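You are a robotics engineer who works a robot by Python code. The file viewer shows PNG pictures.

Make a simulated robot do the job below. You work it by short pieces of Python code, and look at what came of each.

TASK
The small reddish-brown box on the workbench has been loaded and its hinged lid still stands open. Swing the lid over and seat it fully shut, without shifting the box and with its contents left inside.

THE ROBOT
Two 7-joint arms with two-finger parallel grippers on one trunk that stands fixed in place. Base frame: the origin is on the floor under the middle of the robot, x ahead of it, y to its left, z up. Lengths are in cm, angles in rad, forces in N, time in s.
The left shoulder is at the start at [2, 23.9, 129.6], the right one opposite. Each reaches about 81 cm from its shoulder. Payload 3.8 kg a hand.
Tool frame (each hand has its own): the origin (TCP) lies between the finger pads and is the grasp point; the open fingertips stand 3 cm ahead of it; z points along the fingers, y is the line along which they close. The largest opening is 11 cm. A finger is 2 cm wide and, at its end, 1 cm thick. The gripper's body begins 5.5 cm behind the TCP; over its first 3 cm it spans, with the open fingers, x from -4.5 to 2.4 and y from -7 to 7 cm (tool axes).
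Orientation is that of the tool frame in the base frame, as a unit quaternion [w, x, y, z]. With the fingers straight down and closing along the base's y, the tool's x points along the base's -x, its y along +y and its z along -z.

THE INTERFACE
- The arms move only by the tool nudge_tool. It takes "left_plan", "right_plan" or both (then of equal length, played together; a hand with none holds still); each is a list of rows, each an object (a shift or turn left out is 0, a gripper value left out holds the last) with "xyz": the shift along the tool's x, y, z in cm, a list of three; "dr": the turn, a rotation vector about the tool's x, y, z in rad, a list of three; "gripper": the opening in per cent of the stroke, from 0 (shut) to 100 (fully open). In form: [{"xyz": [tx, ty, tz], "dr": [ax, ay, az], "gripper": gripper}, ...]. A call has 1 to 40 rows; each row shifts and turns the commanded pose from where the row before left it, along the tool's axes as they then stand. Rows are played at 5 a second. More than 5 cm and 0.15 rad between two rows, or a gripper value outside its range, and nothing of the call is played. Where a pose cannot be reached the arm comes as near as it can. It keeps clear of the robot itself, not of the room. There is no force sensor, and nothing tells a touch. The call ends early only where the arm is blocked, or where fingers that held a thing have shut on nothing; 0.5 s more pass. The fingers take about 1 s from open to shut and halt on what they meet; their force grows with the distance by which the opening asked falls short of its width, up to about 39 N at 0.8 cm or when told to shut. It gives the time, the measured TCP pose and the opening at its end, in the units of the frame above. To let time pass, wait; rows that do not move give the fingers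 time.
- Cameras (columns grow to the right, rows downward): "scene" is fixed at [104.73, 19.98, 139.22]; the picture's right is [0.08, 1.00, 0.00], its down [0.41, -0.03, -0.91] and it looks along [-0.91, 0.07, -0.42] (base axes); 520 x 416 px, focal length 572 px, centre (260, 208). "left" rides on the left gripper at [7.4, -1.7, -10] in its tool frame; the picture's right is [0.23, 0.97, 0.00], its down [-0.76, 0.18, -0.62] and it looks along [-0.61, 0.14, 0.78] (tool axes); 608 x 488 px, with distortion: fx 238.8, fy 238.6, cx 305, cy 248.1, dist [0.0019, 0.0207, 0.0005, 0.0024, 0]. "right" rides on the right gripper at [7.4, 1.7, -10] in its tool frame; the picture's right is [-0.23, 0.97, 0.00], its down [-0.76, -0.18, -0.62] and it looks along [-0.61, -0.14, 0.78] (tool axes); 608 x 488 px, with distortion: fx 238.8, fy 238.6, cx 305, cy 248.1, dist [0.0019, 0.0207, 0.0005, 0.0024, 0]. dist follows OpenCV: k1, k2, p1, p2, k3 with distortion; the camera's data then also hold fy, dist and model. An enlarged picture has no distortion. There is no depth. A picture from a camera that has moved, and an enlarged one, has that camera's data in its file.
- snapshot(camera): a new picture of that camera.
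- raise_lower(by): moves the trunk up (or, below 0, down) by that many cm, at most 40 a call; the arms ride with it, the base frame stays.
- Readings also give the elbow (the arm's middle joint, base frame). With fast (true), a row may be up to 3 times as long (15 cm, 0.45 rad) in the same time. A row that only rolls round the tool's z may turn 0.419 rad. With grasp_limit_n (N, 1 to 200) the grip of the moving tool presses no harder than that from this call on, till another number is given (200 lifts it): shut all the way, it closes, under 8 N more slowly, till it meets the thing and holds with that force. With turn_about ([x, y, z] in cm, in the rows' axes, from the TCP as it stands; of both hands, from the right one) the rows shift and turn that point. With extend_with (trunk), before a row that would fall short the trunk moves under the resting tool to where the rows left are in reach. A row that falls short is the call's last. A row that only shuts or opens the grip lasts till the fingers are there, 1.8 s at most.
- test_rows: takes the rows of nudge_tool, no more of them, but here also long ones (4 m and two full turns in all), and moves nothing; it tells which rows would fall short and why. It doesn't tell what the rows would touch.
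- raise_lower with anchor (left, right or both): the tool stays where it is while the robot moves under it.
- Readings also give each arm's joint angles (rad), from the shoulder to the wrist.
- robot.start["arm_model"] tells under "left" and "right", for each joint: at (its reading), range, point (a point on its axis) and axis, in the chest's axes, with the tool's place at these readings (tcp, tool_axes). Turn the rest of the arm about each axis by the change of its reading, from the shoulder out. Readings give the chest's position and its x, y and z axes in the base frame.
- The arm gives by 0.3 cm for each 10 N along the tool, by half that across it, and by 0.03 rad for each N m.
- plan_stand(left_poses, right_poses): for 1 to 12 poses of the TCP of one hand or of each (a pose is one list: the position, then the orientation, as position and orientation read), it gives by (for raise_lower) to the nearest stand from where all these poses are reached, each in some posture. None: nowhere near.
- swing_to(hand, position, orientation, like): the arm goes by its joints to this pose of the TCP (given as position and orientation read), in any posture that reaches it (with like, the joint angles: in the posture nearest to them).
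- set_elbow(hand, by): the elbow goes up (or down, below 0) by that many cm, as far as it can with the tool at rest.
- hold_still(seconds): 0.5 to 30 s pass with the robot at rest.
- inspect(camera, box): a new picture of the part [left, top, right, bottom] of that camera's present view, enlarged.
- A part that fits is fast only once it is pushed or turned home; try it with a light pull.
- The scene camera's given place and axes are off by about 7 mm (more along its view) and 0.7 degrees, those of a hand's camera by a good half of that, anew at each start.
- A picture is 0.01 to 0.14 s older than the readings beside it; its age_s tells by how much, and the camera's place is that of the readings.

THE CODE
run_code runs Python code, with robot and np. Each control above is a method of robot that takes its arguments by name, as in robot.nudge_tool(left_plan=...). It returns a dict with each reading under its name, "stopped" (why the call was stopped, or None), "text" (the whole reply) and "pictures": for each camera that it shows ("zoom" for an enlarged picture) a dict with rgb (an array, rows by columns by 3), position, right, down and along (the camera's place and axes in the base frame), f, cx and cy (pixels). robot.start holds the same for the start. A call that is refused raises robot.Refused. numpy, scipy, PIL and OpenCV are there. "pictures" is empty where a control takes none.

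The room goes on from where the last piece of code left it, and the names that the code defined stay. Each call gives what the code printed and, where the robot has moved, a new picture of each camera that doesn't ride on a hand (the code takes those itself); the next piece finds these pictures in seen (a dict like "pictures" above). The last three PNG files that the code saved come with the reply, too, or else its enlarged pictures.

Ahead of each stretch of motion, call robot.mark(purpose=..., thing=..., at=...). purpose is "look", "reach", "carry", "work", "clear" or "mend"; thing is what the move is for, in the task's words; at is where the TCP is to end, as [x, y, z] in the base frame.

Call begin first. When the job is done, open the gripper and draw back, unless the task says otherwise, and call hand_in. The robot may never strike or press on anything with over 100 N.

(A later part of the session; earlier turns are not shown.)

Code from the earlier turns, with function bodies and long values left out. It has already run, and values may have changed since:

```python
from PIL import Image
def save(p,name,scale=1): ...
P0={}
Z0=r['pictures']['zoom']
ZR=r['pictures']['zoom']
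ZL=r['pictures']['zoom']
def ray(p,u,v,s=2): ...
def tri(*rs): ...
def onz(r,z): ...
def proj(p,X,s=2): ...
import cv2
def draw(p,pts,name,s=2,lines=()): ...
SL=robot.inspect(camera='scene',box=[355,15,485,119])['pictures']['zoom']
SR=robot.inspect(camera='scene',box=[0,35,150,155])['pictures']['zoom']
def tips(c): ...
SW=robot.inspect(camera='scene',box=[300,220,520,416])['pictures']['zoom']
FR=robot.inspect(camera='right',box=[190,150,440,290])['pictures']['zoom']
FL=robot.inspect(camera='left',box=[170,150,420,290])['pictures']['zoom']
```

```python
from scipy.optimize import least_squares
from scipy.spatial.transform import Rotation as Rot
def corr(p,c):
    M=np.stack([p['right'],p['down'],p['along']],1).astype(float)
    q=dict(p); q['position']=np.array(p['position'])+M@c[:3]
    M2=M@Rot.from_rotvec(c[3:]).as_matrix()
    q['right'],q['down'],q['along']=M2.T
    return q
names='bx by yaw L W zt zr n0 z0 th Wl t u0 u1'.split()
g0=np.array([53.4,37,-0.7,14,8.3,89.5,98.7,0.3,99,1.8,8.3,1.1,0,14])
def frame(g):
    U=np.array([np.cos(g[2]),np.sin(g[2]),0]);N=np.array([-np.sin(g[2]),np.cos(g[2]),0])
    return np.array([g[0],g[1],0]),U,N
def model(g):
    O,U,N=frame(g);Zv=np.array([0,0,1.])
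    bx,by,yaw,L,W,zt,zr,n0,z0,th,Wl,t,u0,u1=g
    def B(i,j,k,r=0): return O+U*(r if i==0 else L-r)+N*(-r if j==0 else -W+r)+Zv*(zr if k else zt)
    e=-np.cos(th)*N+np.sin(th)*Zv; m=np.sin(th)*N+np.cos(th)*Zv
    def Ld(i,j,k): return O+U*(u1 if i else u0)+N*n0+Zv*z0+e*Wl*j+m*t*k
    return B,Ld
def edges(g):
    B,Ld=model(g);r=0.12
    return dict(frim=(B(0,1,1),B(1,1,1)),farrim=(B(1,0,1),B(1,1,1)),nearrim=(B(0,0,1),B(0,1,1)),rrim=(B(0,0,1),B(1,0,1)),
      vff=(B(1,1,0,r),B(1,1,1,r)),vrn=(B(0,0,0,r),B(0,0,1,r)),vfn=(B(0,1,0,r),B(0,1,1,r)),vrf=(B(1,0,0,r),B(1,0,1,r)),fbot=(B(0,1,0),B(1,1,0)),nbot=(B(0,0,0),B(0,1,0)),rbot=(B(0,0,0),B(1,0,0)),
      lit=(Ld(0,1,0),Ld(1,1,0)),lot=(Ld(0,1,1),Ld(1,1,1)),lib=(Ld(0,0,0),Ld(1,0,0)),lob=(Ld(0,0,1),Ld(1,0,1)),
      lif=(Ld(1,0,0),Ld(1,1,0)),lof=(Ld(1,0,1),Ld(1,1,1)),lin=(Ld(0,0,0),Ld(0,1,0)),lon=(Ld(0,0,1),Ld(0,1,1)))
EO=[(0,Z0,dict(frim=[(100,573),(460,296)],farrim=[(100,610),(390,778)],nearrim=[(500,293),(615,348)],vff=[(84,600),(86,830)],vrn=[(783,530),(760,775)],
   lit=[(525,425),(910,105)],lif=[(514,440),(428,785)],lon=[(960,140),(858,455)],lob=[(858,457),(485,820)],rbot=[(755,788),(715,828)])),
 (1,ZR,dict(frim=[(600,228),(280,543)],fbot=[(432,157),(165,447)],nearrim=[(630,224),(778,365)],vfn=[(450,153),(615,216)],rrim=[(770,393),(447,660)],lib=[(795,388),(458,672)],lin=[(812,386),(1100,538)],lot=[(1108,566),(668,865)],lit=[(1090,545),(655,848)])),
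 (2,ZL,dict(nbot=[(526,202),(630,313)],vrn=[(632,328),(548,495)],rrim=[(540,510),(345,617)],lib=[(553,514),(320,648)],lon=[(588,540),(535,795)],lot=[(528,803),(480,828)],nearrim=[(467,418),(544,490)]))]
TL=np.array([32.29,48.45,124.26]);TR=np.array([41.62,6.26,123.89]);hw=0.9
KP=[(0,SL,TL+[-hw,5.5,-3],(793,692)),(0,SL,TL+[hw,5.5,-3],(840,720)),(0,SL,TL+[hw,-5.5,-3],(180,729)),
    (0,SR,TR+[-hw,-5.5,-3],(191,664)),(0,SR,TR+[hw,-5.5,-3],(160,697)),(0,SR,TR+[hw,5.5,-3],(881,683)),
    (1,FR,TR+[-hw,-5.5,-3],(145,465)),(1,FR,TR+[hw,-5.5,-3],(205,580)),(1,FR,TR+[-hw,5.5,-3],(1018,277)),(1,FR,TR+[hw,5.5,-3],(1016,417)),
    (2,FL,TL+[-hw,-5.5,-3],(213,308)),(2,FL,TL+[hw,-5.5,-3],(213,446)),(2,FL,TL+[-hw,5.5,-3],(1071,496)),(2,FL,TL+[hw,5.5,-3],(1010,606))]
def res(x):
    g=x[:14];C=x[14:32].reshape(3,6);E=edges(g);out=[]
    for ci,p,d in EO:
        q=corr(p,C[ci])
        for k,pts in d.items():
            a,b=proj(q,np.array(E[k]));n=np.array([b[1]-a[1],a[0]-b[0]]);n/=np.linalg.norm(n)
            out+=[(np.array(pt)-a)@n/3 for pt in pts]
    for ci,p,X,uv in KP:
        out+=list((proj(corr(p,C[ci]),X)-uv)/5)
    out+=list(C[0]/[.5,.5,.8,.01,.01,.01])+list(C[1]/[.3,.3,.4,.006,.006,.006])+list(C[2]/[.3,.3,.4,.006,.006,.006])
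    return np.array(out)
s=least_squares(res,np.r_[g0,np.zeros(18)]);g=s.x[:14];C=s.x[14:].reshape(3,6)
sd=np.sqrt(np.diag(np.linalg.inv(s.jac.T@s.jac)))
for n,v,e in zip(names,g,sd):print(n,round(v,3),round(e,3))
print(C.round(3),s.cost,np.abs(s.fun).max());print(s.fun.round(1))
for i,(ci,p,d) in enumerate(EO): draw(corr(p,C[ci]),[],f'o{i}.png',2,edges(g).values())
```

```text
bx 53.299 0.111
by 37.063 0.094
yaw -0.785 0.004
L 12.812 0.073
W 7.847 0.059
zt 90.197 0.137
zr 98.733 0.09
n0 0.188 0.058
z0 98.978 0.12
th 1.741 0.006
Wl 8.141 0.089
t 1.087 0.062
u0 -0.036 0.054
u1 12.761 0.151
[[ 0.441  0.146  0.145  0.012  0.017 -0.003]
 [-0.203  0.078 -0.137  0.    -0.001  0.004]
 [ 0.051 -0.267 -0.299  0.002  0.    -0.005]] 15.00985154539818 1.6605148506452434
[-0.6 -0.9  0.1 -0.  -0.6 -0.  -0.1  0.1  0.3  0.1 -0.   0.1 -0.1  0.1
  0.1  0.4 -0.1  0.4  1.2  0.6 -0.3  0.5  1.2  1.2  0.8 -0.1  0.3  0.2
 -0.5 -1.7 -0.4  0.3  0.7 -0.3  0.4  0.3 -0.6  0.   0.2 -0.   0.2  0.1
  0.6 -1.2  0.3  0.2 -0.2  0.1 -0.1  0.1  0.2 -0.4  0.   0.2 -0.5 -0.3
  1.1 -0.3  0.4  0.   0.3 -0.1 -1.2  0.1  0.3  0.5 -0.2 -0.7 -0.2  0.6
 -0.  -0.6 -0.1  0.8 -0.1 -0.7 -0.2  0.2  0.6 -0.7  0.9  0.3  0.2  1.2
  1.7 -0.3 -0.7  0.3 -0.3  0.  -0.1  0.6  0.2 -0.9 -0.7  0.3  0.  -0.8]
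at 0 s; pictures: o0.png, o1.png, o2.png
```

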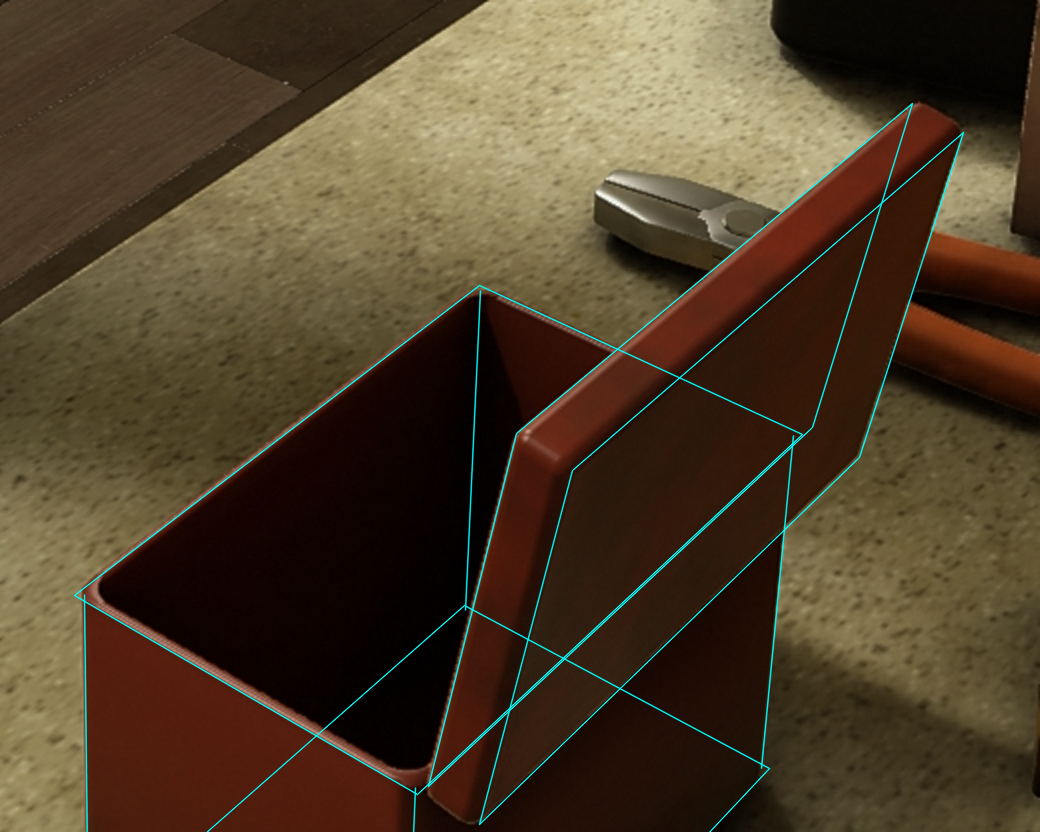

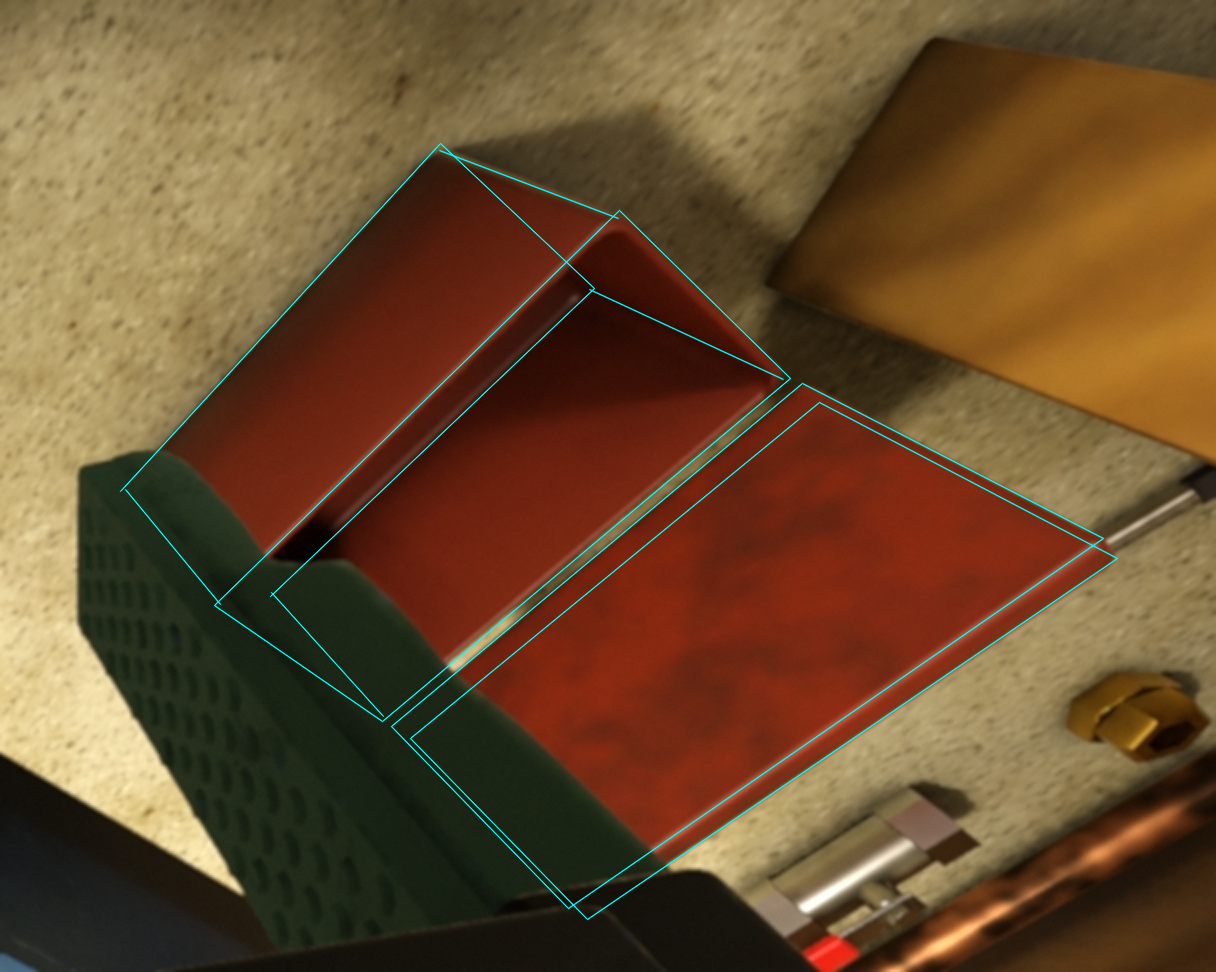

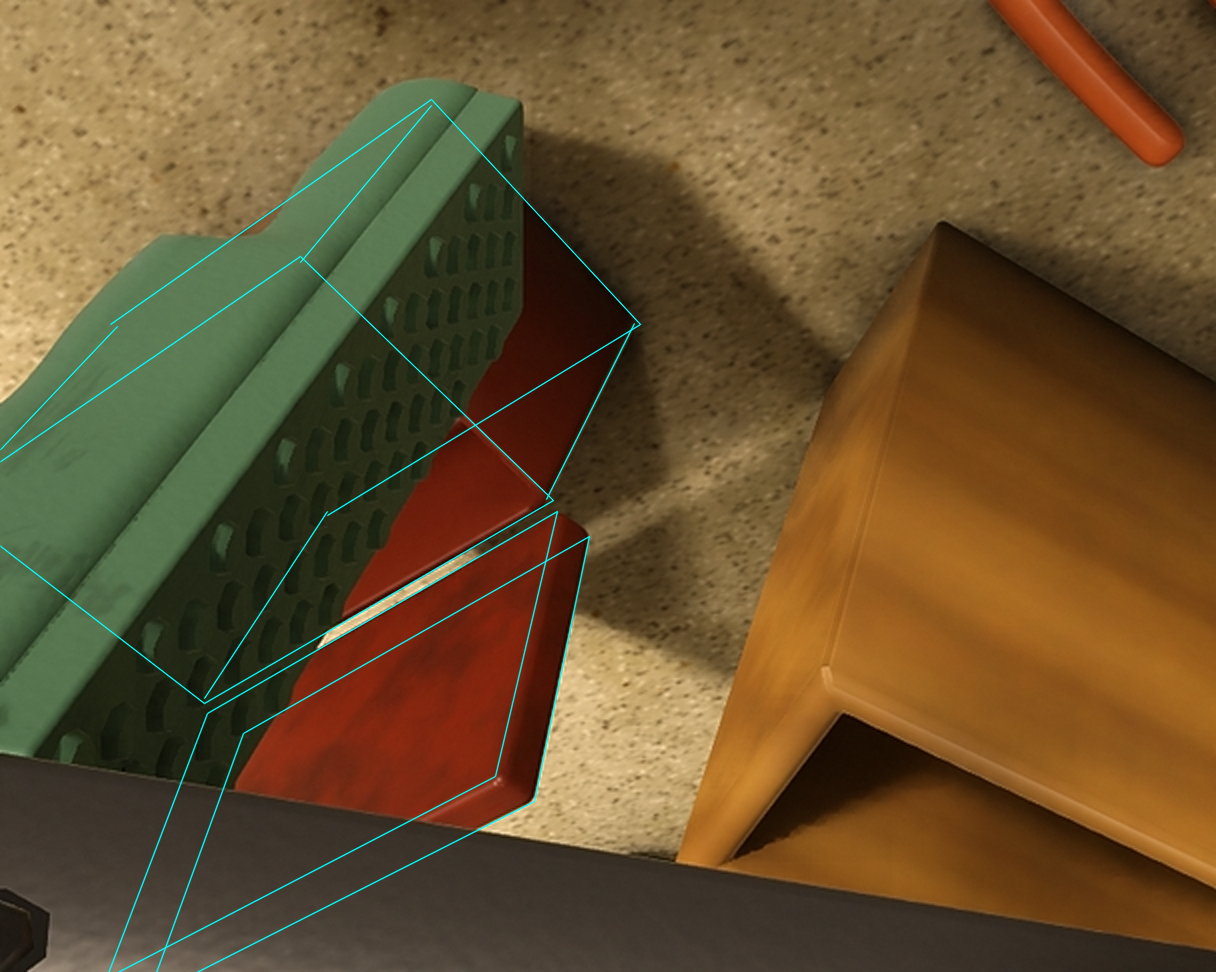

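```python
O,U,N=frame(g);Zv=np.array([0,0,1.])
def box(X): d=np.array(X)-O; return np.array([d@U,d@N,d[2]]).round(2)
cS=lambda p:corr(p,C[0]);cR=lambda p:corr(p,C[1]);cL=lambda p:corr(p,C[2])
w=tri(ray(cS(SW),617,100),ray(cL(ZL),825,672));print(w,box(w[0]))
for uv in [(612,222),(1040,262)]:
    X=onz(ray(cS(SW),*uv),w[0][2]);print('holder',X,box(X))
X=onz(ray(cS(SW),533,805),90.2);print('holder foot',X,box(X))
X=onz(ray(cR(ZR),1100,890),90.2);print('back',X,box(X))
X=onz(ray(cR(ZR),900,830),92);print('valve',X,box(X))

def q2R(q): return Rot.from_quat([q[1],q[2],q[3],q[0]])
def rows_from(p0,R0,poses,grips=None):
    rows=[];p=np.array(p0,float);R=R0
    for i,(p1,R1) in enumerate(poses):
        row=dict(xyz=[float(v) for v in R.inv().apply(p1-p)],dr=[float(v) for v in (R.inv()*R1).as_rotvec()])
        if grips is not None: row['gripper']=float(grips[i])
        rows.append(row);p=p1;R=R1
    return rows
a=np.radians(15)
zt_=-np.cos(a)*Zv+np.sin(a)*U; RW=Rot.from_matrix(np.stack([np.cross(N,zt_),N,zt_],1))
LOW=np.array([0.9,0,3.0]) # lowest fingertip edge in tool frame
def tcp(u,n,z): return O+U*u+N*n+Zv*z-RW.apply(LOW)
H=np.array([0.2,98.85]);rr=6.5;tl=1.09
def arc(deg):
    th=np.radians(deg);e=np.array([-np.cos(th),np.sin(th)]);m=np.array([np.sin(th),np.cos(th)])
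    c=H+rr*e+(tl+0.4)*m
    return c+[0.6,-0.4]
for d in (100,90,60,30,0):print(d,arc(d))
print('lid top outer',box(model(g)[1](0,1,1)))
from scipy.spatial.transform import Slerp
st=robot.start;p0=np.array(st['left_position']);R0=q2R(st['left_orientation'])
pA=tcp(6.4,5.0,109.5)
ctrl=np.array([p0,p0+[12,-4,0],pA+[-3,1.8,8],pA])
K=18;sl=Slerp([0,1],Rot.concatenate([R0,RW]))
ts=np.linspace(0,1,K+1)[1:];ss=0.5*ts+0.5*(3*ts**2-2*ts**3)
bez=lambda c,t:(1-t)**3*c[0]+3*(1-t)**2*t*c[1]+3*(1-t)*t*t*c[2]+t**3*c[3]
app=[(bez(ctrl,t),sl(min(1,t/0.9))) for t in ss]
for p,R in app: print(p.round(1),box(p+R.apply(LOW)),(p+R.apply([7.4,-1.7,-10])).round(1))
rest=[(tcp(6.4,4.6,105.2),RW)]+[(tcp(6.4,*arc(d)),RW) for d in range(100,-1,-10)]
print(robot.test_rows(left_plan=rows_from(p0,R0,app+rest))['text'])
```

```text
(array([ 48.1 ,  44.84, 108.78]), [0.06, 0.06]) [ -9.17   1.83 108.78]
holder [ 54.47  42.34 108.78] [ -2.9    4.56 108.78]
holder [ 57.16  52.   108.78] [ -7.82  13.3  108.78]
holder foot [54.57 42.38 90.2 ] [-2.86  4.66 90.2 ]
back [85.83 65.07 90.2 ] [ 3.23 42.8  90.2 ]
valve [78.18 53.21 92.  ] [ 6.2  29.01 92.  ]
100 [  3.39607671 104.59251461]
90 [  2.29 104.95]
60 [ -1.15962215 104.82416512]
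30 [ -4.08416512 102.99037785]
0 [-5.7  99.94]
lid top outer [-4.0000e-02  2.6400e+00  1.0682e+02]
[ 33.5  48.1 124.2] [-22.43  -6.86 121.24] [ 25.9  46.6 134.2]
[ 34.9  47.5 124.2] [-21.01  -6.14 121.18] [ 27.3  46.4 134.1]
[ 36.7  46.9 124.1] [-19.3   -5.31 121.07] [ 28.8  46.1 133.9]
[ 38.7  46.2 123.9] [-17.34  -4.38 120.89] [ 30.7  45.8 133.6]
[ 40.9  45.3 123.7] [-15.18  -3.39 120.61] [ 32.7  45.5 133.2]
[ 43.2  44.4 123.3] [-12.86  -2.35 120.22] [ 34.8  45.1 132.7]
[ 45.5  43.4 122.8] [-10.45  -1.32 119.72] [ 37.1  44.6 132. ]
[ 47.9  42.4 122.2] [ -8.02  -0.3  119.09] [ 39.4  44.2 131.2]
[ 50.2  41.4 121.4] [ -5.64   0.67 118.35] [ 41.7  43.8 130.3]
[ 52.4  40.4 120.6] [ -3.36   1.57 117.49] [ 43.8  43.4 129.3]
[ 54.4  39.5 119.6] [ -1.26   2.38 116.53] [ 45.9  43.1 128.1]
[ 56.2  38.7 118.6] [  0.63   3.08 115.49] [ 47.7  42.8 126.9]
[ 57.7  38.  117.5] [  2.26   3.67 114.4 ] [ 49.3  42.6 125.6]
[ 58.9  37.4 116.4] [  3.61   4.14 113.29] [ 50.6  42.4 124.4]
[ 59.9  36.9 115.3] [  4.69   4.5  112.2 ] [ 51.7  42.4 123.1]
[ 60.6  36.5 114.3] [  5.49   4.75 111.18] [ 52.5  42.2 122.1]
[ 61.1  36.2 113.4] [  6.04   4.9  110.26] [ 53.   41.9 121.1]
[ 61.4  36.  112.6] [  6.4   5.  109.5] [ 53.3  41.7 120.4]
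left hand would fall short: row 18, 19 (row 18: joint 1, 2 at its end (1 is at the shoulder); short by 0.7 cm and 0.0 rad; another posture of the arm reaches the last pose; with extend_with the robot looks for a place from which the rows are in reach)
at 0 s; pictures: scene
```

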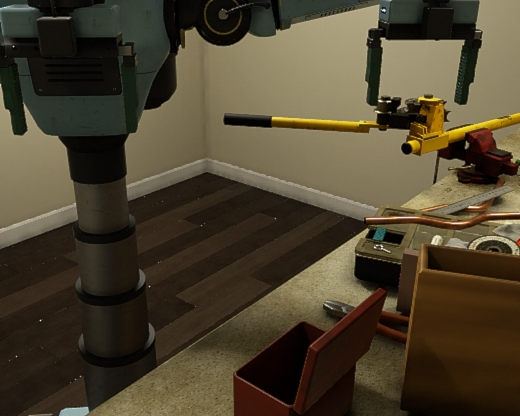

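```python
def plan(adeg,u=6.4,nA=4.8):
    global RW
    a=np.radians(adeg)
    zt_=-np.cos(a)*Zv+np.sin(a)*U; RW=Rot.from_matrix(np.stack([np.cross(N,zt_),N,zt_],1))
    pA=tcp(u,nA,109.0)
    ctrl=np.array([p0,p0+[12,-4,0],pA+[-2,1.2,8],pA])
    sl=Slerp([0,1],Rot.concatenate([R0,RW]))
    app=[(bez(ctrl,t),sl(min(1,t/0.9))) for t in ss]
    rest=[(tcp(u,nA-0.3,105.2),RW)]+[(tcp(u,*arc(d)),RW) for d in range(100,-1,-10)]
    return app,rest
for ad,u,nA in [(20,6.4,4.8),(20,7.4,5.5),(24,6.4,4.8),(24,7.4,5.5),(24,8.4,6.5),(28,8.4,6.5)]:
    app,rest=plan(ad,u,nA)
    print(ad,u,nA,robot.test_rows(left_plan=rows_from(p0,R0,app+rest))['text'])
app,rest=plan(24)
for p,R in app[8:]+rest: print(p.round(1),box(p+R.apply(LOW)),(p+R.apply([7.4,-1.7,-10])).round(1),(p+R.apply([2.4,7,-5.5])).round(1))
```

```text
20 6.4 4.8 left hand would fall short: row 19 (row 19: joint 1, 2 at its end (1 is at the shoulder); short by 0.8 cm and 0.0 rad; another posture of the arm reaches the last pose; with extend_with the robot looks for a place from which the rows are in reach)
20 7.4 5.5 left hand would fall short: row 18, 19 (row 18: joint 1, 2 at its end (1 is at the shoulder); short by 0.9 cm and 0.0 rad; another posture of the arm reaches the last pose; with extend_with the robot looks for a place from which the rows are in reach)
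24 6.4 4.8 every row is in reach
24 7.4 5.5 left hand would fall short: row 19 (row 19: joint 1, 2 at its end (1 is at the shoulder); short by 2.0 cm and 0.0 rad; another posture of the arm reaches the last pose; with extend_with the robot looks for a place from which the rows are in reach)
24 8.4 6.5 left hand would fall short: row 17, 18, 19 (row 17: joint 1, 2 at its end (1 is at the shoulder); short by 0.9 cm and 0.0 rad; another posture of the arm reaches the last pose; with extend_with the robot looks for a place from which the rows are in reach)
28 8.4 6.5 left hand would fall short: row 18, 19 (row 18: joint 1, 2, 5 at its end (1 is at the shoulder); short by 0.5 cm and 0.0 rad; another posture of the arm reaches the last pose; with extend_with the robot looks for a place from which the rows are in reach)
[ 50.4  41.3 121.2] [ -5.18   0.73 118.06] [ 41.2  44.1 129.3] [ 50.1  49.3 125.7]
[ 52.5  40.3 120.3] [ -2.87   1.61 117.15] [ 43.3  43.7 128. ] [ 52.6  48.4 124.7]
[ 54.5  39.4 119.3] [ -0.75   2.4  116.15] [ 45.2  43.5 126.7] [ 55.   47.5 123.6]
[ 56.2  38.6 118.2] [  1.13   3.08 115.07] [ 47.   43.3 125.3] [ 57.   46.7 122.4]
[ 57.7  37.9 117.1] [  2.72   3.64 113.95] [ 48.5  43.2 123.9] [ 58.8  46.1 121.2]
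[ 58.8  37.3 115.9] [  4.02   4.07 112.82] [ 49.8  43.1 122.4] [ 60.2  45.5 120. ]
[ 59.7  36.9 114.8] [  5.02   4.39 111.72] [ 50.8  43.2 121.1] [ 61.4  45.  118.9]
[ 60.3  36.6 113.8] [  5.71   4.6  110.68] [ 51.4  43.  119.9] [ 62.1  44.7 117.8]
[ 60.7  36.4 112.9] [  6.14   4.73 109.76] [ 51.8  42.8 119. ] [ 62.5  44.4 116.9]
[ 60.9  36.2 112.1] [  6.4   4.8 109. ] [ 52.1  42.7 118.2] [ 62.7  44.3 116.2]
[ 60.7  36.  108.3] [  6.4   4.5 105.2] [ 51.9  42.5 114.4] [ 62.5  44.1 112.4]
[ 59.9  35.2 107.7] [  6.4    3.4  104.59] [ 51.1  41.7 113.8] [ 61.8  43.3 111.7]
[ 59.2  34.4 108.1] [  6.4    2.29 104.95] [ 50.3  40.9 114.2] [ 61.   42.5 112.1]
[ 58.4  33.6 108.2] [  6.4    1.14 105.11] [ 49.5  40.1 114.3] [ 60.2  41.7 112.3]
[ 57.5  32.8 108.2] [ 6.4000e+00 -2.0000e-02  1.0507e+02] [ 48.7  39.3 114.3] [ 59.3  40.9 112.2]
[ 56.7  32.  107.9] [  6.4   -1.16 104.82] [ 47.9  38.4 114.1] [ 58.5  40.1 112. ]
[ 56.   31.2 107.5] [  6.4   -2.24 104.39] [ 47.1  37.7 113.6] [ 57.8  39.3 111.5]
[ 55.3  30.5 106.9] [  6.4   -3.22 103.77] [ 46.4  37.  113. ] [ 57.1  38.6 110.9]
[ 54.7  29.9 106.1] [  6.4   -4.08 102.99] [ 45.8  36.4 112.2] [ 56.5  38.  110.1]
[ 54.2  29.4 105.2] [  6.4   -4.8  102.07] [ 45.3  35.9 111.3] [ 56.   37.5 109.2]
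[ 53.8  29.  104.2] [  6.4   -5.34 101.05] [ 44.9  35.5 110.3] [ 55.6  37.1 108.2]
[ 53.5  28.8 103. ] [ 6.4  -5.7  99.94] [ 44.7  35.2 109.2] [ 55.3  36.9 107.1]
at 0 s; pictures: scene
```

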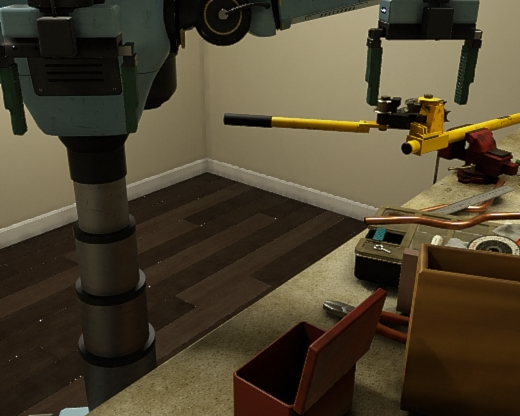

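```python
AM=robot.start['arm_model']['left'];CH=np.array(st['chest position']);rng=np.array(AM['range'])
def fk(q):
    R=Rot.identity();t=np.zeros(3);pts=[]
    for i in range(7):
        P=np.array(AM['point'][i]);ax=np.array(AM['axis'][i]);ax/=np.linalg.norm(ax)
        pts.append(R.apply(P)+t+CH)
        Ri=Rot.from_rotvec(ax*(q[i]-AM['at'][i]));t=t+R.apply(P-Ri.apply(P));R=R*Ri
    return R.apply(AM['tcp'])+t+CH,R*Rot.from_matrix(np.array(AM['tool_axes']).T),np.array(pts)
def ik(p,R,q0,w=0.05):
    f=lambda q:(lambda a:np.r_[a[0]-p,30*(a[1]*R.inv()).as_rotvec(),w*(q-q0)])(fk(q))
    s=least_squares(f,np.clip(q0,rng[:,0]+1e-3,rng[:,1]-1e-3),bounds=(rng[:,0],rng[:,1]));return s.x,np.linalg.norm(s.fun[:6])
qs=np.array(AM['at'])
app,rest=plan(18)
pS=tcp(6.4,4.8,113)
for q0 in [qs,[0.9,1.0,-0.7,1.0,1.8,-1.6,0.6],[1.4,0.8,-1.2,0.9,1.8,-1.6,0.6],[1.7,0.8,-1.5,0.9,1.8,-1.6,0.6],[1.4,0.8,-2,0.9,1.8,-1.6,0.6]]:
    q,e=ik(pS,RW,np.array(q0));print(q.round(2),round(e,3),fk(q)[2][3].round(1))
qS,_=ik(pS,RW,np.array([1.6,0.8,-1.4,0.9,1.8,-1.6,0.6]))
print(qS.round(2))
for t in np.linspace(0,1,11):
    p,R,pts=fk(qs+(qS-qs)*t);print((p+R.apply(LOW)).round(1),R.apply([0,0,1]).round(2),pts[3].round(1))
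q=qS
for p,R in rest:
    q,e=ik(p,R,q);print(q.round(2),round(e,3),fk(q)[2][3].round(1))
print('present posture');q=qs
app2,rest2=plan(24)
for p,R in app2+rest2:
    q,e=ik(p,R,q);print(q.round(2),round(e,3),fk(q)[2][3].round(1))
```

```text
[-1.15  2.49  0.8   0.98  2.34 -1.12 -0.71] 0.001 [ 27.5  41.8 138.6]
[ 1.39  0.7  -0.99  0.98  1.36 -1.61 -0.57] 0.0 [ 28.2  42.7 126.5]
[ 1.52  0.74 -1.28  0.98  1.56 -1.5  -0.56] 0.0 [ 27.8  43.6 129.1]
[ 1.61  0.76 -1.49  0.98  1.7  -1.42 -0.56] 0.0 [ 27.5  43.9 130.9]
[ 1.69  0.76 -1.65  0.98  1.81 -1.36 -0.57] 0.0 [ 27.4  43.9 132.5]
[ 1.58  0.76 -1.42  0.98  1.65 -1.44 -0.56]
[ 31.5  48.4 121.3] [ 0. -0. -1.] [  4.1  55.4 136.6]
[ 33.   49.8 118.9] [ 0.05 -0.12 -0.99] [  4.1  55.9 133.3]
[ 34.9  50.3 116.2] [ 0.08 -0.22 -0.97] [  5.1  56.1 130.1]
[ 37.5  49.8 113.5] [ 0.11 -0.3  -0.95] [  6.9  55.8 127.4]
[ 40.5  48.5 111.2] [ 0.13 -0.37 -0.92] [  9.4  55.1 125.2]
[ 43.8  46.5 109.3] [ 0.13 -0.41 -0.9 ] [ 12.4  54.  123.8]
[ 47.4  44.1 108.2] [ 0.13 -0.43 -0.89] [ 15.7  52.5 123.4]
[ 50.9  41.5 107.9] [ 0.14 -0.42 -0.9 ] [ 19.1  50.8 123.8]
[ 54.5  39.1 108.5] [ 0.15 -0.38 -0.91] [ 22.4  48.7 125.2]
[ 57.9  37.2 110.2] [ 0.17 -0.31 -0.93] [ 25.3  46.3 127.4]
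[ 61.2  35.9 113. ] [ 0.22 -0.22 -0.95] [ 27.6  43.8 130.3]
[ 1.45  0.77 -1.44  1.01  1.64 -1.3  -0.57] 0.0 [ 27.2  44.1 126.9]
[ 1.43  0.79 -1.44  1.08  1.63 -1.28 -0.52] 0.0 [ 26.7  44.7 126.6]
[ 1.44  0.82 -1.44  1.16  1.62 -1.28 -0.47] 0.0 [ 26.2  45.3 126.7]
[ 1.44  0.84 -1.45  1.22  1.61 -1.28 -0.42] 0.0 [ 25.7  45.8 126.8]
[ 1.44  0.86 -1.45  1.29  1.6  -1.27 -0.38] 0.0 [ 25.3  46.3 126.8]
[ 1.43  0.87 -1.46  1.34  1.58 -1.26 -0.34] 0.0 [ 24.9  46.7 126.7]
[ 1.42  0.89 -1.46  1.39  1.57 -1.25 -0.3 ] 0.0 [ 24.6  46.9 126.5]
[ 1.41  0.9  -1.47  1.44  1.56 -1.23 -0.26] 0.0 [ 24.3  47.2 126.3]
[ 1.4   0.9  -1.48  1.47  1.54 -1.21 -0.23] 0.0 [ 24.1  47.3 126. ]
[ 1.38  0.91 -1.48  1.5   1.52 -1.19 -0.21] 0.0 [ 23.9  47.4 125.7]
[ 1.37  0.91 -1.49  1.51  1.51 -1.17 -0.19] 0.0 [ 23.9  47.4 125.3]
[ 1.35  0.91 -1.5   1.52  1.49 -1.15 -0.18] 0.0 [ 23.8  47.4 124.9]
present posture
[ 0.05  1.81  0.19  1.86  1.87 -1.71  0.31] 0.0 [  4.6  55.1 137.8]
[-0.05  1.86  0.24  1.84  1.91 -1.63  0.26] 0.0 [  5.5  54.5 139.3]
[-0.15  1.91  0.29  1.8   1.94 -1.56  0.21] 0.0 [  6.6  53.9 140.7]
[-0.25  1.97  0.34  1.76  1.97 -1.48  0.16] 0.0 [  8.1  53.2 141.8]
[-0.35  2.02  0.39  1.71  2.01 -1.41  0.1 ] 0.0 [  9.8  52.4 142.7]
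[-0.45  2.07  0.44  1.66  2.05 -1.35  0.03] 0.0 [ 11.6  51.6 143.3]
[-0.54  2.12  0.49  1.6   2.08 -1.28 -0.04] 0.0 [ 13.6  50.7 143.6]
[-0.63  2.16  0.54  1.54  2.11 -1.23 -0.12] 0.0 [ 15.5  49.8 143.6]
[-0.72  2.2   0.59  1.47  2.15 -1.18 -0.2 ] 0.0 [ 17.4  48.8 143.3]
[-0.81  2.24  0.64  1.41  2.18 -1.14 -0.28] 0.0 [ 19.2  48.  142.7]
[-0.88  2.28  0.68  1.34  2.21 -1.1  -0.36] 0.0 [ 20.8  47.2 142. ]
[-0.96  2.31  0.72  1.28  2.24 -1.07 -0.45] 0.0 [ 22.2  46.5 141. ]
[-1.02  2.33  0.76  1.23  2.26 -1.04 -0.53] 0.0 [ 23.4  45.9 140. ]
[-1.08  2.35  0.79  1.18  2.28 -1.02 -0.61] 0.0 [ 24.4  45.4 139. ]
[-1.14  2.36  0.82  1.14  2.3  -1.   -0.69] 0.0 [ 25.1  45.  138. ]
[-1.15  2.39  0.79  1.11  2.36 -0.97 -0.74] 0.0 [ 25.8  44.3 137.8]
[-1.15  2.42  0.72  1.09  2.44 -0.93 -0.78] 0.0 [ 26.4  43.5 138. ]
[-1.15  2.45  0.67  1.08  2.5  -0.91 -0.82] 0.0 [ 26.8  42.9 138.1]
[-1.15  2.54  0.45  1.09  2.77 -0.78 -0.97] 0.0 [ 28.1  41.  138.2]
[-1.13  2.54  0.43  1.15  2.76 -0.73 -0.95] 0.0 [ 27.9  41.2 138.7]
[-1.09  2.53  0.41  1.22  2.75 -0.7  -0.92] 0.0 [ 27.4  41.3 139.7]
[-1.06  2.53  0.39  1.29  2.74 -0.67 -0.89] 0.0 [ 27.1  41.3 140.5]
[-1.03  2.54  0.37  1.35  2.74 -0.63 -0.87] 0.0 [ 26.8  41.3 141.2]
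[-1.01  2.54  0.35  1.4   2.73 -0.59 -0.84] 0.0 [ 26.6  41.2 141.8]
[-0.99  2.55  0.33  1.45  2.73 -0.55 -0.82] 0.0 [ 26.5  41.  142.2]
[-0.99  2.56  0.32  1.5   2.72 -0.51 -0.81] 0.0 [ 26.5  40.8 142.4]
[-0.99  2.56  0.31  1.53  2.72 -0.47 -0.79] 0.0 [ 26.6  40.7 142.4]
[-1.    2.57  0.31  1.55  2.69 -0.44 -0.77] 0.0 [ 26.8  40.6 142.1]
[-1.02  2.57  0.32  1.57  2.67 -0.41 -0.75] 0.0 [ 27.   40.6 141.6]
[-1.04  2.57  0.32  1.57  2.65 -0.38 -0.74] 0.0 [ 27.3  40.6 141. ]
at 0 s; pictures: none, as the robot has not moved
```

```python
for ad,u,nA,dz in [(22,5.6,4.5,0),(22,5.6,4.5,-0.8),(24,5.6,4.5,0),(24,5.6,4.5,-0.8),(20,5.4,4.5,0),(20,5.4,4.5,-0.8),(22,5.0,4.5,-1.5)]:
    app,rest=plan(ad,u,nA)
    rest=rest+[(tcp(u,-5.7,99.3),RW)]
    rest=[(p+[0,0,dz],R) for p,R in rest]
    print(ad,u,nA,dz,robot.test_rows(left_plan=rows_from(p0,R0,app+rest))['text'][:170])
```

```text
22 5.6 4.5 0 every row is in reach
22 5.6 4.5 -0.8 every row is in reach
24 5.6 4.5 0 every row is in reach
24 5.6 4.5 -0.8 every row is in reach
20 5.4 4.5 0 every row is in reach
20 5.4 4.5 -0.8 every row is in reach
22 5.0 4.5 -1.5 every row is in reach
at 0 s; pictures: scene
```

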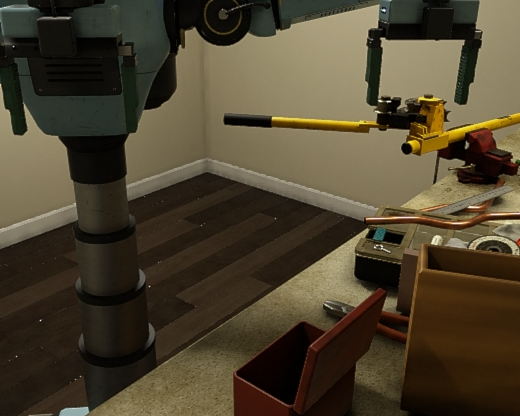

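```python
uu=5.6
app,rest=plan(22,uu,4.5)
grips=np.clip(100-np.arange(1,K+1)*100/12,0,100)
robot.mark(purpose='reach',thing='hinged lid of the reddish-brown box',at=[float(v) for v in rest[0][0]])
r=robot.nudge_tool(left_plan=rows_from(p0,R0,app,grips));print(r['text']);cmd=app[-1]
def rep(r):
    p=np.array(r['left_position']);R=q2R(r['left_orientation'])
    print('tip',box(p+R.apply(LOW)),'err',(p-cmd[0]).round(2),(R*cmd[1].inv()).as_rotvec().round(3))
rep(r)
L1=robot.snapshot(camera='left')['pictures']['left'];save(L1,'l1.png',2)
S1=robot.inspect(camera='scene',box=[220,176,520,416])['pictures']['zoom']
draw(cS(S1),[cmd[0]+RW.apply([x,y,3]) for x in(-.9,.9) for y in (-1,1)],'s1.png')
```

```text
clock: 4.1
left_position: [60.28, 36.56, 112.05]
left_orientation: [0.177, 0.376, 0.907, -0.073]
left_gripper_width: 0.0
left_joint angles: [-1.161, 2.428, 0.721, 1.096, 2.41, -0.946, -0.763]
left_elbow: [26.31, 43.43, 137.56]
right_position: [41.62, 6.26, 123.89]
right_orientation: [0.0, 0.0, 1.0, -0.001]
right_gripper_width: 11.01
right_joint angles: [1.77, 0.026, -1.401, 1.381, -1.405, 1.777, -1.754]
right_elbow: [33.51, -21.72, 136.41]
left joints allow a turn about the tool's z of: [2.269, -3.84]
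trunk travel left (down, up): [-39.3, 17.7]
chest position: [-0.09, 0.05, 129.51]
chest axes: [[1.0, 0.0, 0.0], [0.0, 1.0, -0.0001], [0.0, 0.0001, 1.0]]
tip [  5.59   4.58 108.93] err [ 0.04  0.07 -0.07] [-0.    -0.001 -0.001]
at 4 s; pictures: scene, l1.png, s1.png
```

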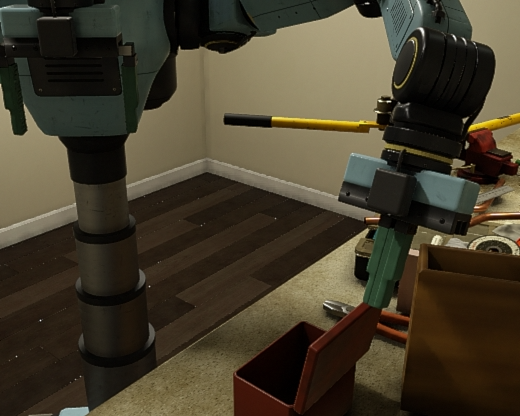

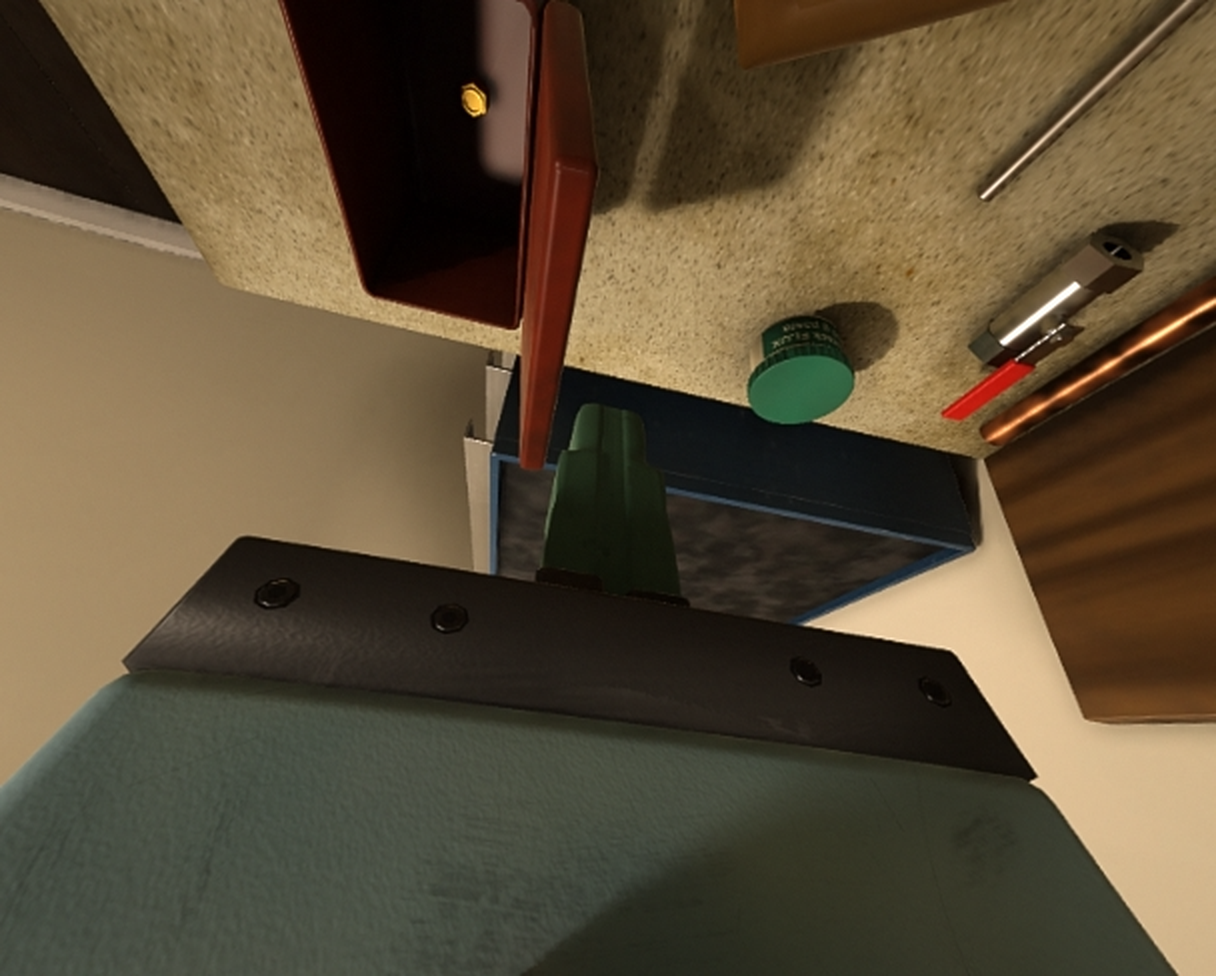

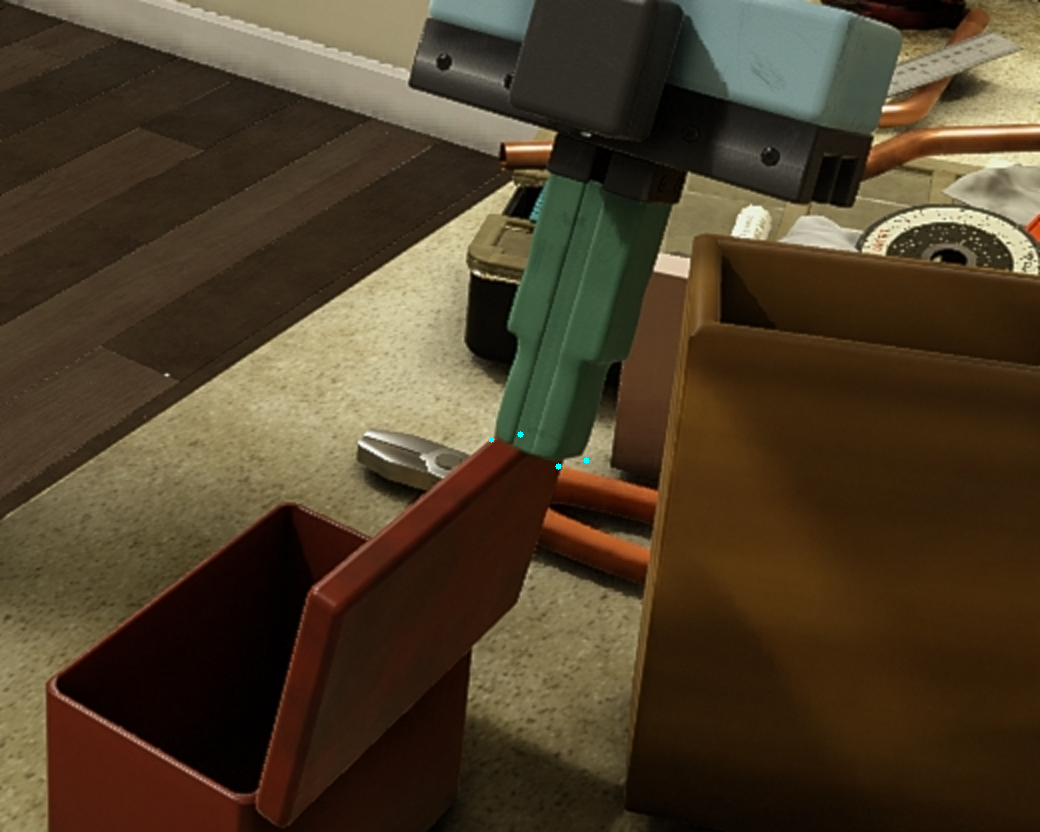

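```python
ZL1=robot.inspect(camera='left',box=[100,0,420,256])['pictures']['zoom']
draw(cL(ZL1),[cmd[0]+RW.apply([x,y,3]) for x in(-.9,.9) for y in (-1,1)],'l1.png',2,edges(g).values())
down=[(tcp(uu,4.45,107.6),RW),(tcp(uu,4.3,106.3),RW),(tcp(uu,4.05,105.4),RW),(tcp(uu,3.6,105.0),RW)]
sw1=[(tcp(uu,2.95,104.9),RW)]+[(tcp(uu,*arc(d)),RW) for d in (90,83,76,69,62,55)]
print(robot.test_rows(left_plan=rows_from(*cmd,down+sw1))['text'])
```

```text
every row is in reach
at 4 s; pictures: scene, l1.png
```

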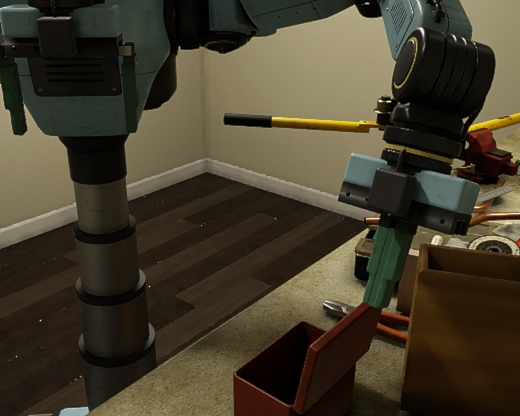

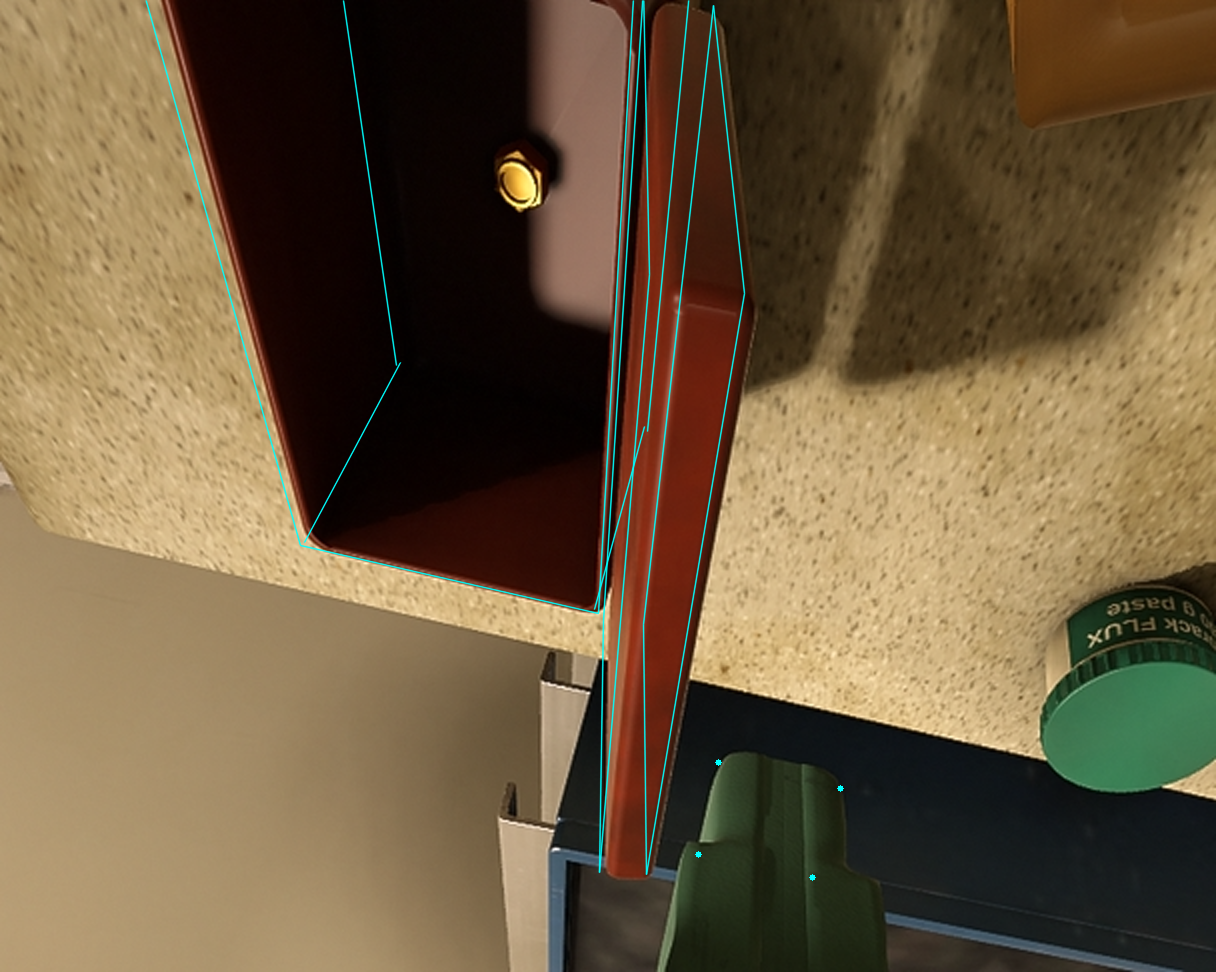

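```python
H=np.array([0.33,98.85])
down=[(tcp(uu,4.5,107.6),RW),(tcp(uu,4.4,106.3),RW),(tcp(uu,4.15,105.4),RW),(tcp(uu,3.7,105.0),RW)]
sw1=[(tcp(uu,3.1,104.9),RW)]+[(tcp(uu,*arc(d)),RW) for d in (90,83,76,69,62,55)]
robot.mark(purpose='work',thing='hinged lid of the reddish-brown box',at=[float(v) for v in sw1[-1][0]])
r=robot.nudge_tool(left_plan=rows_from(*cmd,down+sw1));cmd=sw1[-1];print(r['stopped'],r['left_joint angles']);rep(r)
def look(deg):
    global SZ,LZ
    gg=g.copy();gg[9]=np.radians(deg)
    if deg==0: gg[7]=0.1;gg[8]=g[6]
    SZ=robot.inspect(camera='scene',box=[220,270,400,416])['pictures']['zoom'];draw(cS(SZ),[],'s2.png',2,edges(gg).values())
    LZ=robot.snapshot(camera='left')['pictures']['left'];save(LZ,'l2.png',2)
look(55)
```

```text
None [-1.061, 2.431, 0.538, 1.422, 2.386, -0.679, -0.611]
tip [  5.64  -1.62 104.72] err [-0.01 -0.05  0.09] [ 0.    -0.004  0.001]
at 7 s; pictures: scene, s2.png, l2.png
```

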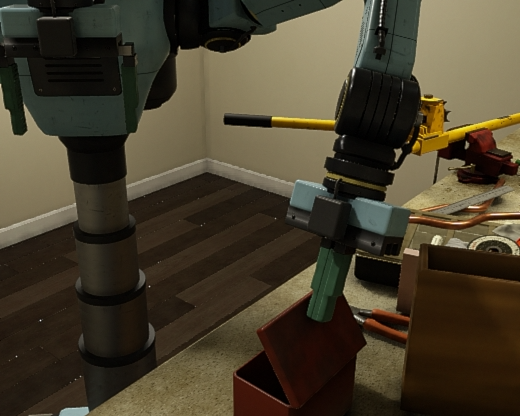

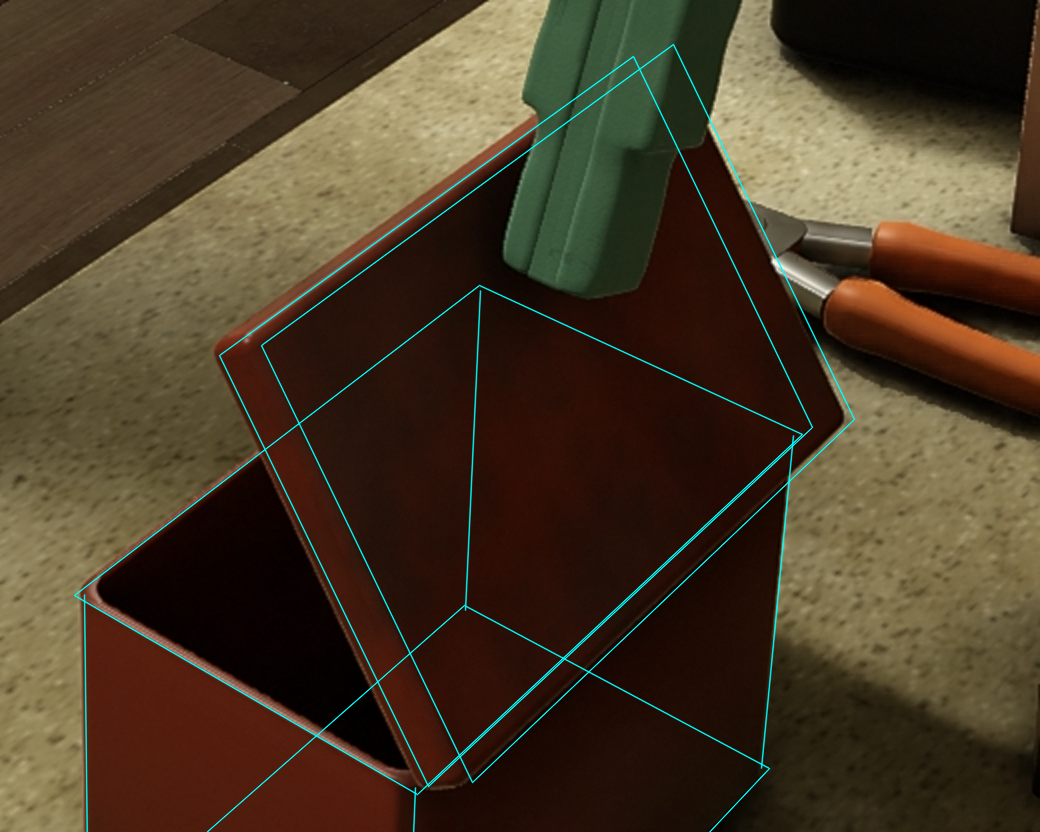

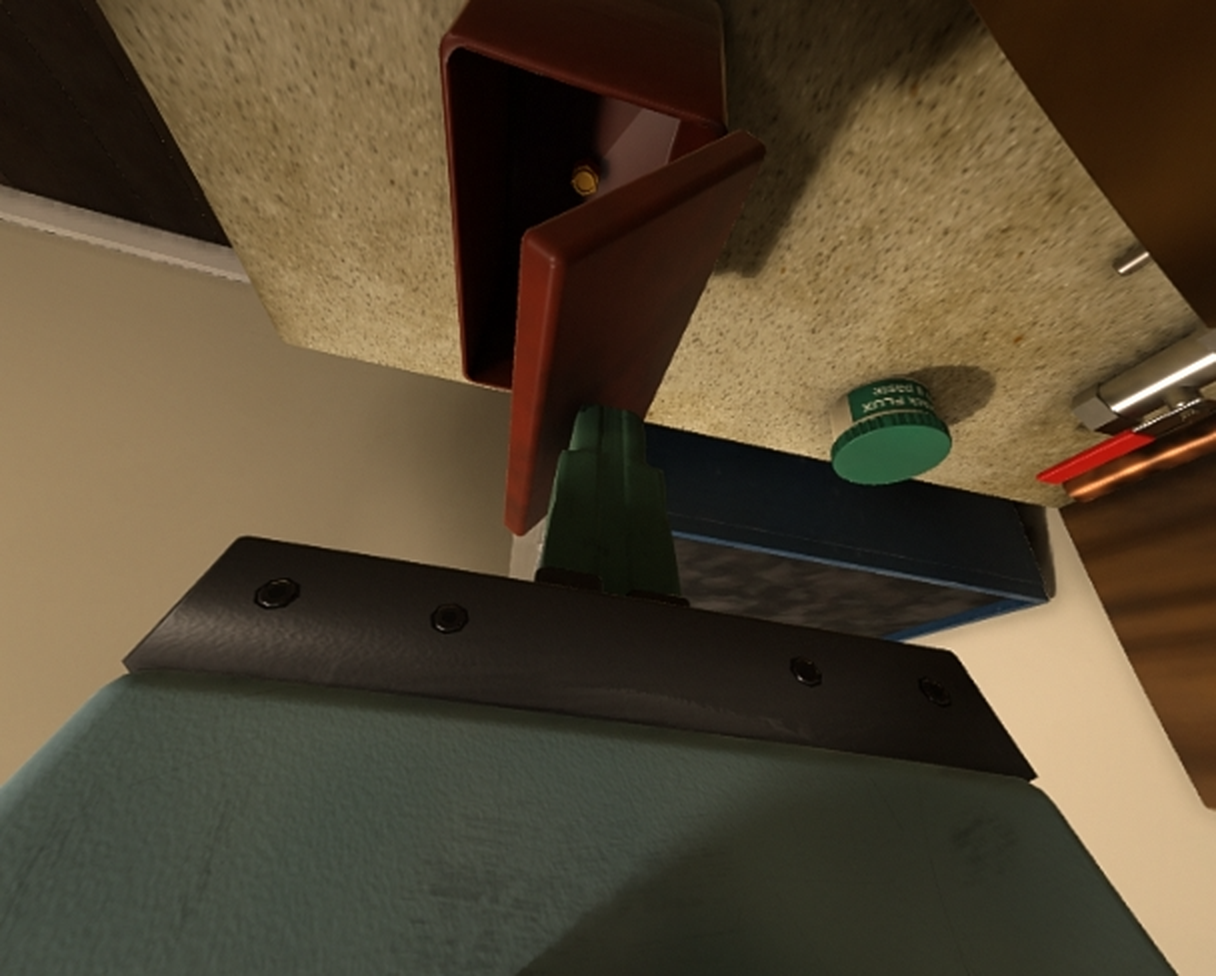

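```python
sw2=[(tcp(uu,*arc(d)),RW) for d in (48,41,34,27,20,14,9,5,2,0)]
sw2+=[(tcp(uu,arc(0)[0]-0.03,99.75),RW)]
t=robot.test_rows(left_plan=rows_from(*cmd,sw2))['text'];print(t)
assert 'every row' in t
robot.mark(purpose='work',thing='hinged lid of the reddish-brown box',at=[float(v) for v in sw2[-1][0]])
r=robot.nudge_tool(left_plan=rows_from(*cmd,sw2));cmd=sw2[-1];print(r['stopped'],r['left_joint angles']);rep(r)
look(0);save(SZ,'s3.png',2)
```

```text
every row is in reach
None [-1.089, 2.463, 0.469, 1.569, 2.306, -0.49, -0.487]
tip [  5.53  -5.52 100.08] err [-0.01  0.1   0.33] [-0.    -0.006 -0.001]
at 9 s; pictures: scene, s2.png, l2.png, s3.png
```

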